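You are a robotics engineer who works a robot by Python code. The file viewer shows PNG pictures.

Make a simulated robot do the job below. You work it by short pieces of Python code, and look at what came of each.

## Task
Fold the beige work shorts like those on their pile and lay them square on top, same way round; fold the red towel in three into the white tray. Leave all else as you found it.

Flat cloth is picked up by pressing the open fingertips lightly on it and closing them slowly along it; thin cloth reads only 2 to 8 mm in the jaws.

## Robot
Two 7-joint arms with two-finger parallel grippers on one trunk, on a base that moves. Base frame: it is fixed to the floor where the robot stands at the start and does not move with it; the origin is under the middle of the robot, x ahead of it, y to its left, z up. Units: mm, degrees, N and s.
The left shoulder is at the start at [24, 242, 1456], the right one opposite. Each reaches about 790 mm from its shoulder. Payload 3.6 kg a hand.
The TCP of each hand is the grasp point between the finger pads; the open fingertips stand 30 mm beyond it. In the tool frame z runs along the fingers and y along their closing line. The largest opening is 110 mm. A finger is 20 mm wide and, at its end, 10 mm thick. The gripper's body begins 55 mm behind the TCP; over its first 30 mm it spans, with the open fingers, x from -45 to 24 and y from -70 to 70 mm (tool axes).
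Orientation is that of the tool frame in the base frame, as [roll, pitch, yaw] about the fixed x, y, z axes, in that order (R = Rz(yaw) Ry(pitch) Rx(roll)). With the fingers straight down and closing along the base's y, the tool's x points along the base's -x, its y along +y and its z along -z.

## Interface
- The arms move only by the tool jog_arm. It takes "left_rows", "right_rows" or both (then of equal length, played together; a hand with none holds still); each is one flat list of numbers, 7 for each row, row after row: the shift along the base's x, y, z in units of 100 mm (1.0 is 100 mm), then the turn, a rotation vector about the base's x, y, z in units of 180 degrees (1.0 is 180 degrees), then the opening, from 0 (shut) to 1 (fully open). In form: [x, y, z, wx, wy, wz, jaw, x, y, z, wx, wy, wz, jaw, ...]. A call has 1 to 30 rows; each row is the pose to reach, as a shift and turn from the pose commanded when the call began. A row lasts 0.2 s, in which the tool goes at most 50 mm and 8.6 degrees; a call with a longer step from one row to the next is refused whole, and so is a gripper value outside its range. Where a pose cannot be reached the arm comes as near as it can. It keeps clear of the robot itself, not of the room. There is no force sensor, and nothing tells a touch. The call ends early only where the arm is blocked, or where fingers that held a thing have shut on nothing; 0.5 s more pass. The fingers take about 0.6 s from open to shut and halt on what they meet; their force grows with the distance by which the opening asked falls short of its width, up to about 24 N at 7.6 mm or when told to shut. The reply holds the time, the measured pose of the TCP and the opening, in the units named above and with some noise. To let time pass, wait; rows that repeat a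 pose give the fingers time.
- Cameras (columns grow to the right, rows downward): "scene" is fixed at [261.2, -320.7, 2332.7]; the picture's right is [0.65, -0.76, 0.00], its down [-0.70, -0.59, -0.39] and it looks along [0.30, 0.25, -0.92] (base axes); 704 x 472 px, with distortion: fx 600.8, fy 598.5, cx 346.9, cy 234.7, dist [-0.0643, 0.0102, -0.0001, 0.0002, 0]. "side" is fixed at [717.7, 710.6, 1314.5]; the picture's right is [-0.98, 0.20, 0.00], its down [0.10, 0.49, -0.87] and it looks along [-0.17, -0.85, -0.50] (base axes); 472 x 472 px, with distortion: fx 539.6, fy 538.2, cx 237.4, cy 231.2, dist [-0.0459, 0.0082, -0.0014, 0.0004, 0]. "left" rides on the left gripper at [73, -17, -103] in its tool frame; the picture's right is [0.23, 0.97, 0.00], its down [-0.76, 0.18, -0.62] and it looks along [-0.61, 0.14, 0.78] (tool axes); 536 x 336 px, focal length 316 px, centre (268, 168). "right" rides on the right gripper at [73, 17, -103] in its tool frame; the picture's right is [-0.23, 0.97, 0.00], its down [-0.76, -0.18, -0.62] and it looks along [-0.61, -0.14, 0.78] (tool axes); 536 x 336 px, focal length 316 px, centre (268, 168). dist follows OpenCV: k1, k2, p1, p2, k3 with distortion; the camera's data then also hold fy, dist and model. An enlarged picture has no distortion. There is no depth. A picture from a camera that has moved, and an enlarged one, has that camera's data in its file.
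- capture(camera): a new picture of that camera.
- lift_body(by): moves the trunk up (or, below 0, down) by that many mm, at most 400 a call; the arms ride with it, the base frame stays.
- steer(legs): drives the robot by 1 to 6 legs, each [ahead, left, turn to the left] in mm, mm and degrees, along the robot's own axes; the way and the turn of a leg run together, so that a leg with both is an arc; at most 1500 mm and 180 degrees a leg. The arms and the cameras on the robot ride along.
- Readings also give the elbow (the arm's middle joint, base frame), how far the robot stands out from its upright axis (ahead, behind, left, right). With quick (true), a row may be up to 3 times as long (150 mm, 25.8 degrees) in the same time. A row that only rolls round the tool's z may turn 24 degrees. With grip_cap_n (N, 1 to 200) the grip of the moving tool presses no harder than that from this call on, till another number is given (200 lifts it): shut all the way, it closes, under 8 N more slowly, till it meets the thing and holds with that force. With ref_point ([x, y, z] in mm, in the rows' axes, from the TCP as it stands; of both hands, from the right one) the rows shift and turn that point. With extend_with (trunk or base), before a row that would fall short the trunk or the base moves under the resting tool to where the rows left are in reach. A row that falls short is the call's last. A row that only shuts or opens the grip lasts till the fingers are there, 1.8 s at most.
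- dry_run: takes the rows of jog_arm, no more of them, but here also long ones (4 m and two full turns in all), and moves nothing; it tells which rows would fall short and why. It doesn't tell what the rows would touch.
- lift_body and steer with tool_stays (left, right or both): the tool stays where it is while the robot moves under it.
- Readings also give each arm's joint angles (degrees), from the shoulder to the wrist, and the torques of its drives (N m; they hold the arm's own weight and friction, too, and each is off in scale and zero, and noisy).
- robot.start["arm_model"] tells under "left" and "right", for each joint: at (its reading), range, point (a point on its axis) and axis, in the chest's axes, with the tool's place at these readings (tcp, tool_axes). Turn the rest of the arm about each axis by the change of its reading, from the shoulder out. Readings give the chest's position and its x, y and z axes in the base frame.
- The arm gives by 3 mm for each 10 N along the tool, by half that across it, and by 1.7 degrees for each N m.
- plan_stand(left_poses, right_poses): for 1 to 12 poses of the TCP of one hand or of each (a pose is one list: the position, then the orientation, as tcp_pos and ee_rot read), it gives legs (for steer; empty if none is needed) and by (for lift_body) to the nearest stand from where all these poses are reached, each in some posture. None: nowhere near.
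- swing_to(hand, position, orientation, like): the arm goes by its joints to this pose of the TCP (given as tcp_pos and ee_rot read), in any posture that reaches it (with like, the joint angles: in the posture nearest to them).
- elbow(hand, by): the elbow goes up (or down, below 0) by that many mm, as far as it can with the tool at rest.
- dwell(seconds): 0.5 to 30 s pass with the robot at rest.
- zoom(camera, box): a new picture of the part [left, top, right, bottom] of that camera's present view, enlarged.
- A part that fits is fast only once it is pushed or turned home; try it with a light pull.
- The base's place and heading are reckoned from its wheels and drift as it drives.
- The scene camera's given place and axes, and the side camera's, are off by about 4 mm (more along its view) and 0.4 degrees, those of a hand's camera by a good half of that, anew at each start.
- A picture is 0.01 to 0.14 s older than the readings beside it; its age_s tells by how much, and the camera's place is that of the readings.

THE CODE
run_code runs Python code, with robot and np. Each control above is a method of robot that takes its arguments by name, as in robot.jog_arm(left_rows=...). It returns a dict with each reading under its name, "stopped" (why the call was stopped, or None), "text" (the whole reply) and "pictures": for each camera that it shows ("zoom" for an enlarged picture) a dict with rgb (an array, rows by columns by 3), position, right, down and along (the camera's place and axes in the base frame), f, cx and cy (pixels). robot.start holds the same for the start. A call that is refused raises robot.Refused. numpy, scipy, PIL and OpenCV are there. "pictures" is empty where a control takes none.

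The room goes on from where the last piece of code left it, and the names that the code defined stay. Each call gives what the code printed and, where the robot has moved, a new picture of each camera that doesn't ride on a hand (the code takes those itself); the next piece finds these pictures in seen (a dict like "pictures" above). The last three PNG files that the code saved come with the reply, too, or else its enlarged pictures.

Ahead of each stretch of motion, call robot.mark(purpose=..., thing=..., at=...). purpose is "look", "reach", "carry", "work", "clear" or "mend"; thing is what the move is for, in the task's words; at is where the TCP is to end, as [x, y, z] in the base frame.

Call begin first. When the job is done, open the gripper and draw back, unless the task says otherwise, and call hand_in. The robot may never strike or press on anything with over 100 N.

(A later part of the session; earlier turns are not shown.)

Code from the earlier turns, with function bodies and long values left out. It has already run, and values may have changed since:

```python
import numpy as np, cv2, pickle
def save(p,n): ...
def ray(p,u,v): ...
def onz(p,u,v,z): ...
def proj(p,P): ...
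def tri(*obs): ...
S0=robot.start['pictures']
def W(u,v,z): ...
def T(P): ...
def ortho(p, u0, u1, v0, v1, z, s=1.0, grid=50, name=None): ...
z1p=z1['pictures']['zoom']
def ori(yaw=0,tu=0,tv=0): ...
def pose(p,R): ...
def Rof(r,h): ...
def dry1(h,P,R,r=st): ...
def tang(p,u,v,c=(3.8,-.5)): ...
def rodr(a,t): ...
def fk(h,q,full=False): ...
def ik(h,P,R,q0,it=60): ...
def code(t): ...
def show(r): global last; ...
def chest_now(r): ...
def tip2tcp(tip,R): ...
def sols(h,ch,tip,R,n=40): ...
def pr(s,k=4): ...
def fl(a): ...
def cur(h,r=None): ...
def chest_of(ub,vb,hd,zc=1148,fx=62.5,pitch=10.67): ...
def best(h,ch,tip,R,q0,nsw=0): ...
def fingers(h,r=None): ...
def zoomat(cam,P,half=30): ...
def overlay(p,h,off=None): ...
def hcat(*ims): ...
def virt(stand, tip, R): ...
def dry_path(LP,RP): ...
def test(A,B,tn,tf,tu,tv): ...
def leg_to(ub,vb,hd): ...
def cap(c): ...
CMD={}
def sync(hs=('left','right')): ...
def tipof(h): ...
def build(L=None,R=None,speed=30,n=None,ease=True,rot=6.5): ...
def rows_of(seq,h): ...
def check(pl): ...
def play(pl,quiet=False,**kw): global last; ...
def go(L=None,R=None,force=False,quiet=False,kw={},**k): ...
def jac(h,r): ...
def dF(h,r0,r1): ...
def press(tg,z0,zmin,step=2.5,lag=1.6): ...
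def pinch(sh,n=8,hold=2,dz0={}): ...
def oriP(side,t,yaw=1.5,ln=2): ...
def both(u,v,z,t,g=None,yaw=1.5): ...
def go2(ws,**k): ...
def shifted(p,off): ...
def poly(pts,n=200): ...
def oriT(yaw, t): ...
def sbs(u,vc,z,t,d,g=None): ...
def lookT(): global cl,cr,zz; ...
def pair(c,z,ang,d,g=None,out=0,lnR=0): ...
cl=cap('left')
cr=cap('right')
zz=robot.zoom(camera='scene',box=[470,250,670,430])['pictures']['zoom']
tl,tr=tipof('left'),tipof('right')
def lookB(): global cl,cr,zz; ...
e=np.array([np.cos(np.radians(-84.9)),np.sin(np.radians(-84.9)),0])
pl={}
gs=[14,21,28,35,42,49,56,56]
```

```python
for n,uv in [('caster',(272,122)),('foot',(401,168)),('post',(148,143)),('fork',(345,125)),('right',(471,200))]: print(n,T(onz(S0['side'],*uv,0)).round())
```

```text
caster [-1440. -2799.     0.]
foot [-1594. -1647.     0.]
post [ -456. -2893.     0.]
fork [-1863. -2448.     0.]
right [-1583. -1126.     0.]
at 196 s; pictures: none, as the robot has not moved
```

```python
robot.mark(purpose='clear',thing='red towel',at=fl(W(330,-675,960)))
r=robot.steer(legs=[[-280,0,0]]);show(r);sync()
zz=robot.zoom(camera='scene',box=[465,165,665,425])['pictures']['zoom']
za=robot.zoom(camera='scene',box=[475,280,650,425])['pictures']['zoom'];zb=robot.zoom(camera='scene',box=[500,165,660,310])['pictures']['zoom']
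ortho(za,450,790,-1040,-570,815,2,20,'a.png')
save(hcat(ortho(z1p,760,1120,-980,-590,832,1.6,20),ortho(zb,760,1120,-980,-590,846,1.6,20)),'b.png')
save(hcat(robot.zoom(camera='side',box=[0,90,170,230])['pictures']['zoom']['rgb'],np.vstack([cap('left')['rgb']])),'c.png')
```

```text
t 197.8 stopped None
left tip [ 331.5 -673.2  928.8] z [-0. -0. -1.] y [-0.09  1.    0.  ] gap 55.5 elb [ 372. -395. 1217.] q [115.8, 9.6, -101.7, 116.4, -107.0, 89.9, -97.0]
right tip [ 352.2 -904.1  931. ] z [-0. -0. -1.] y [ 0.09 -1.    0.  ] gap 55.5 elb [  230. -1166.  1135.] q [97.2, 63.2, -83.7, 134.7, -126.8, 114.4, 28.1]
base [ -18.8 -655.8] -0.4 chest [  49. -658. 1145.] [0.1766, 0.0662, 0.9821] [480.0, 320.0, 330.0, 570.0]
at 198 s; pictures: scene, side, a.png, b.png, c.png
```

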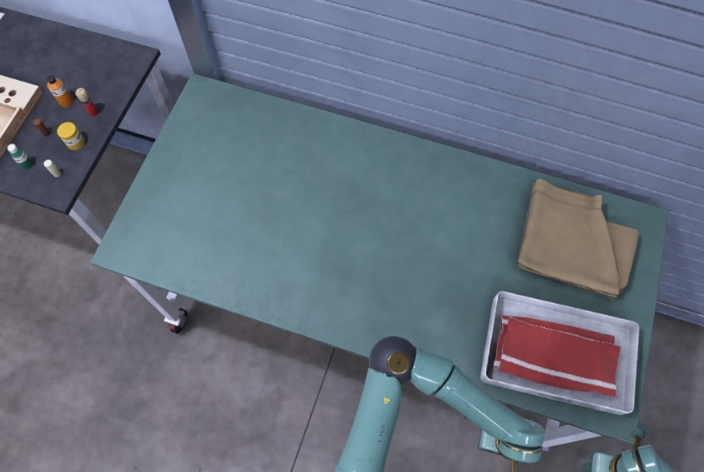

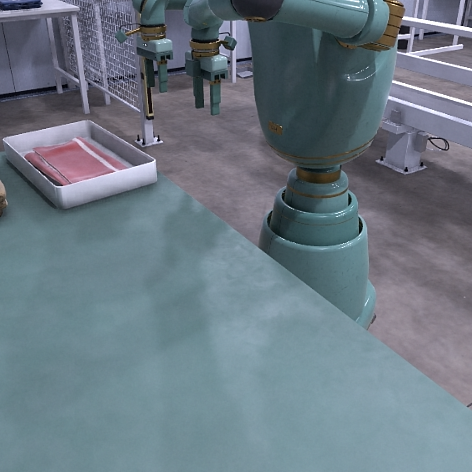

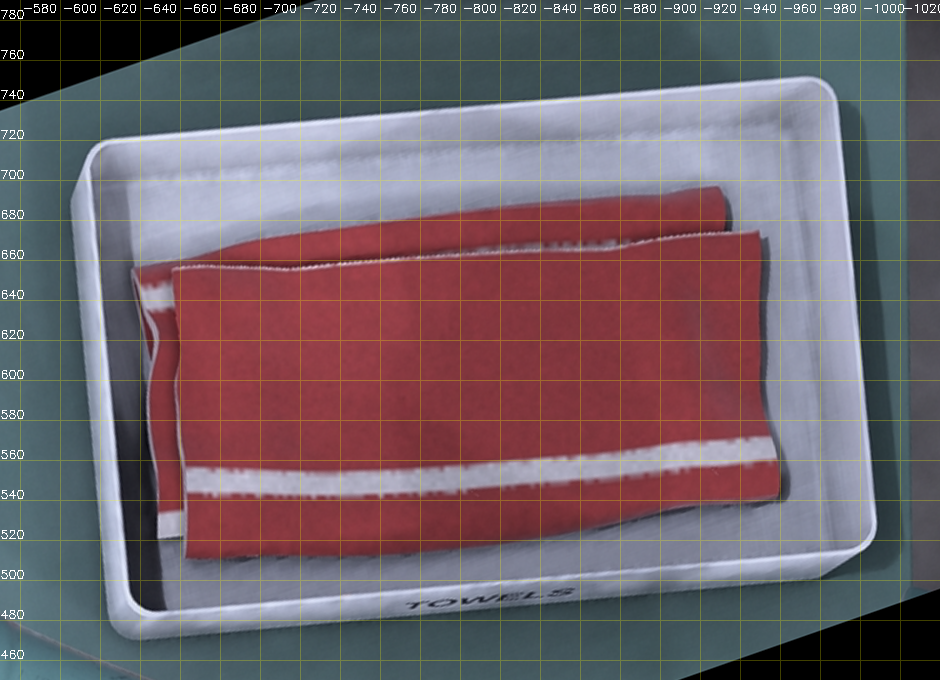

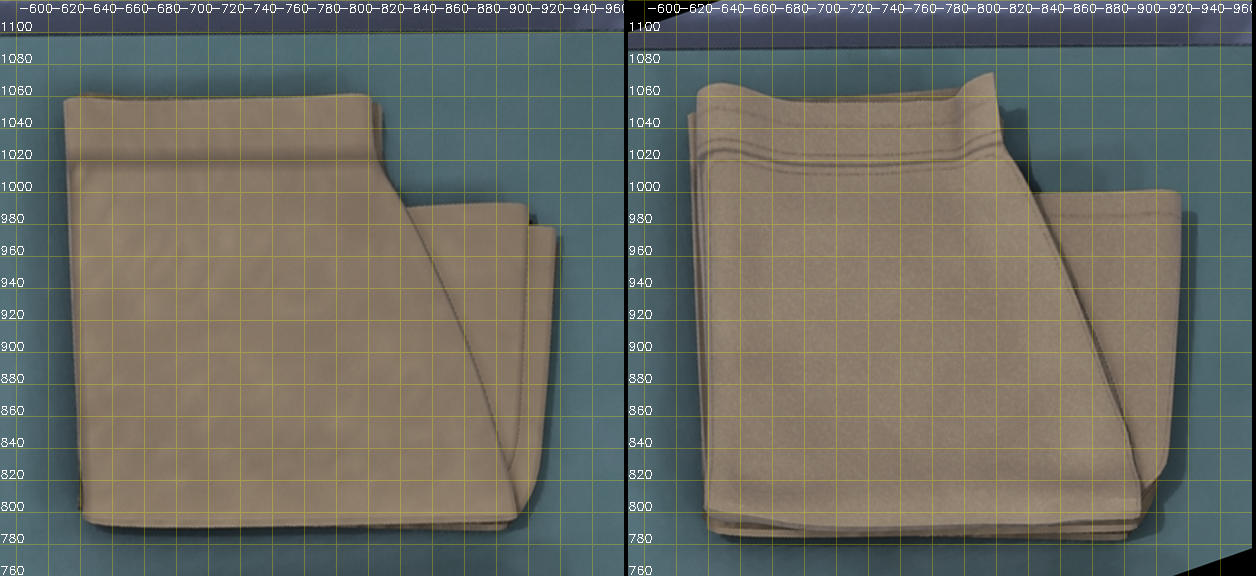

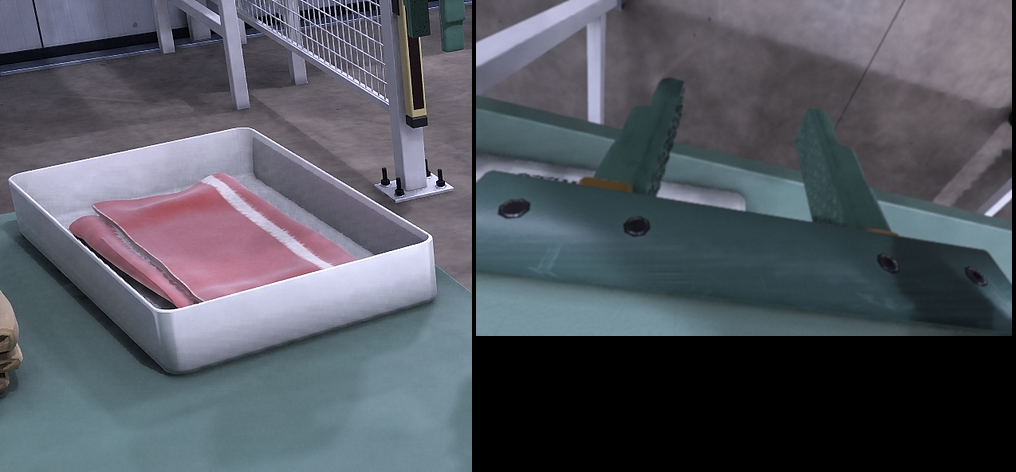

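```python
a=robot.zoom(camera='scene',box=[485,300,560,380])['pictures']['zoom'];save(a,'a.png')
b=robot.zoom(camera='side',box=[10,130,90,200])['pictures']['zoom'];save(b,'b.png')
now=cap('scene')['rgb'].astype(int);d=np.abs(cv2.GaussianBlur(now.astype(np.float32),(3,3),0)-cv2.GaussianBlur(S0['scene']['rgb'].astype(np.float32),(3,3),0)).max(2)
save(np.clip(d*4,0,255).astype(np.uint8),'c.png')
```

```text
at 198 s; pictures: a.png, b.png, c.png
```

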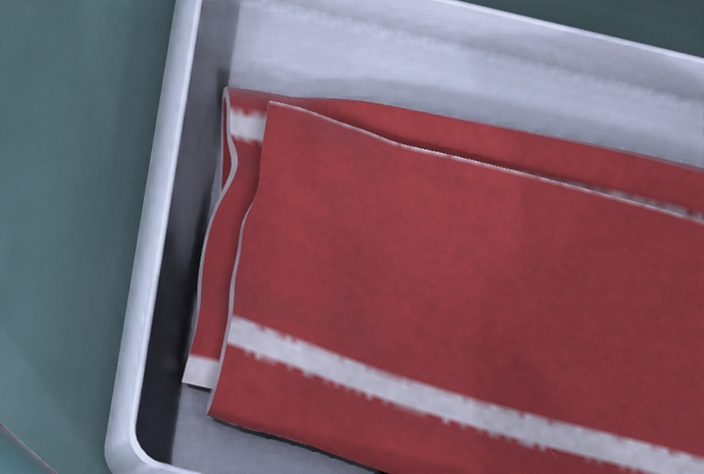

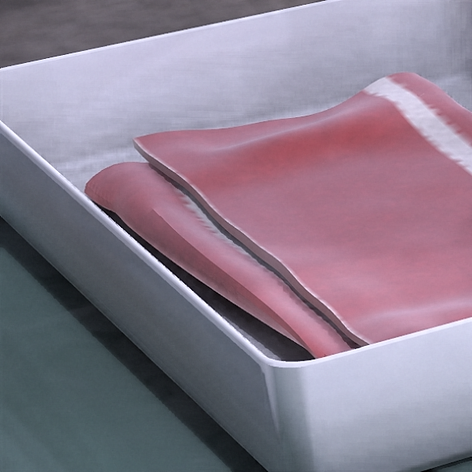

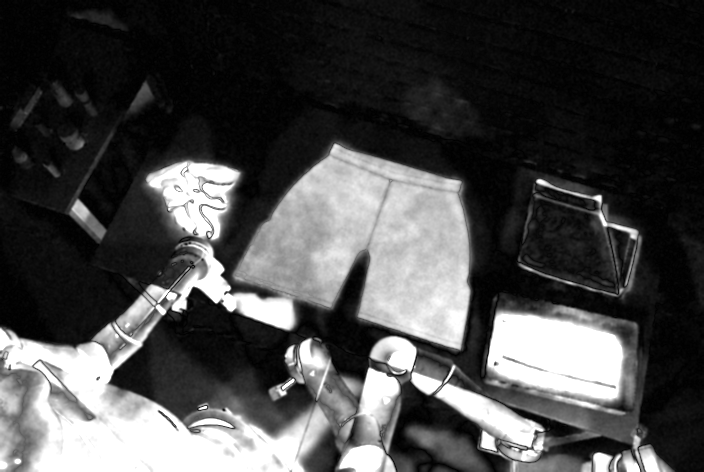

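Request:
hand_in()

```text
Handed in.
```

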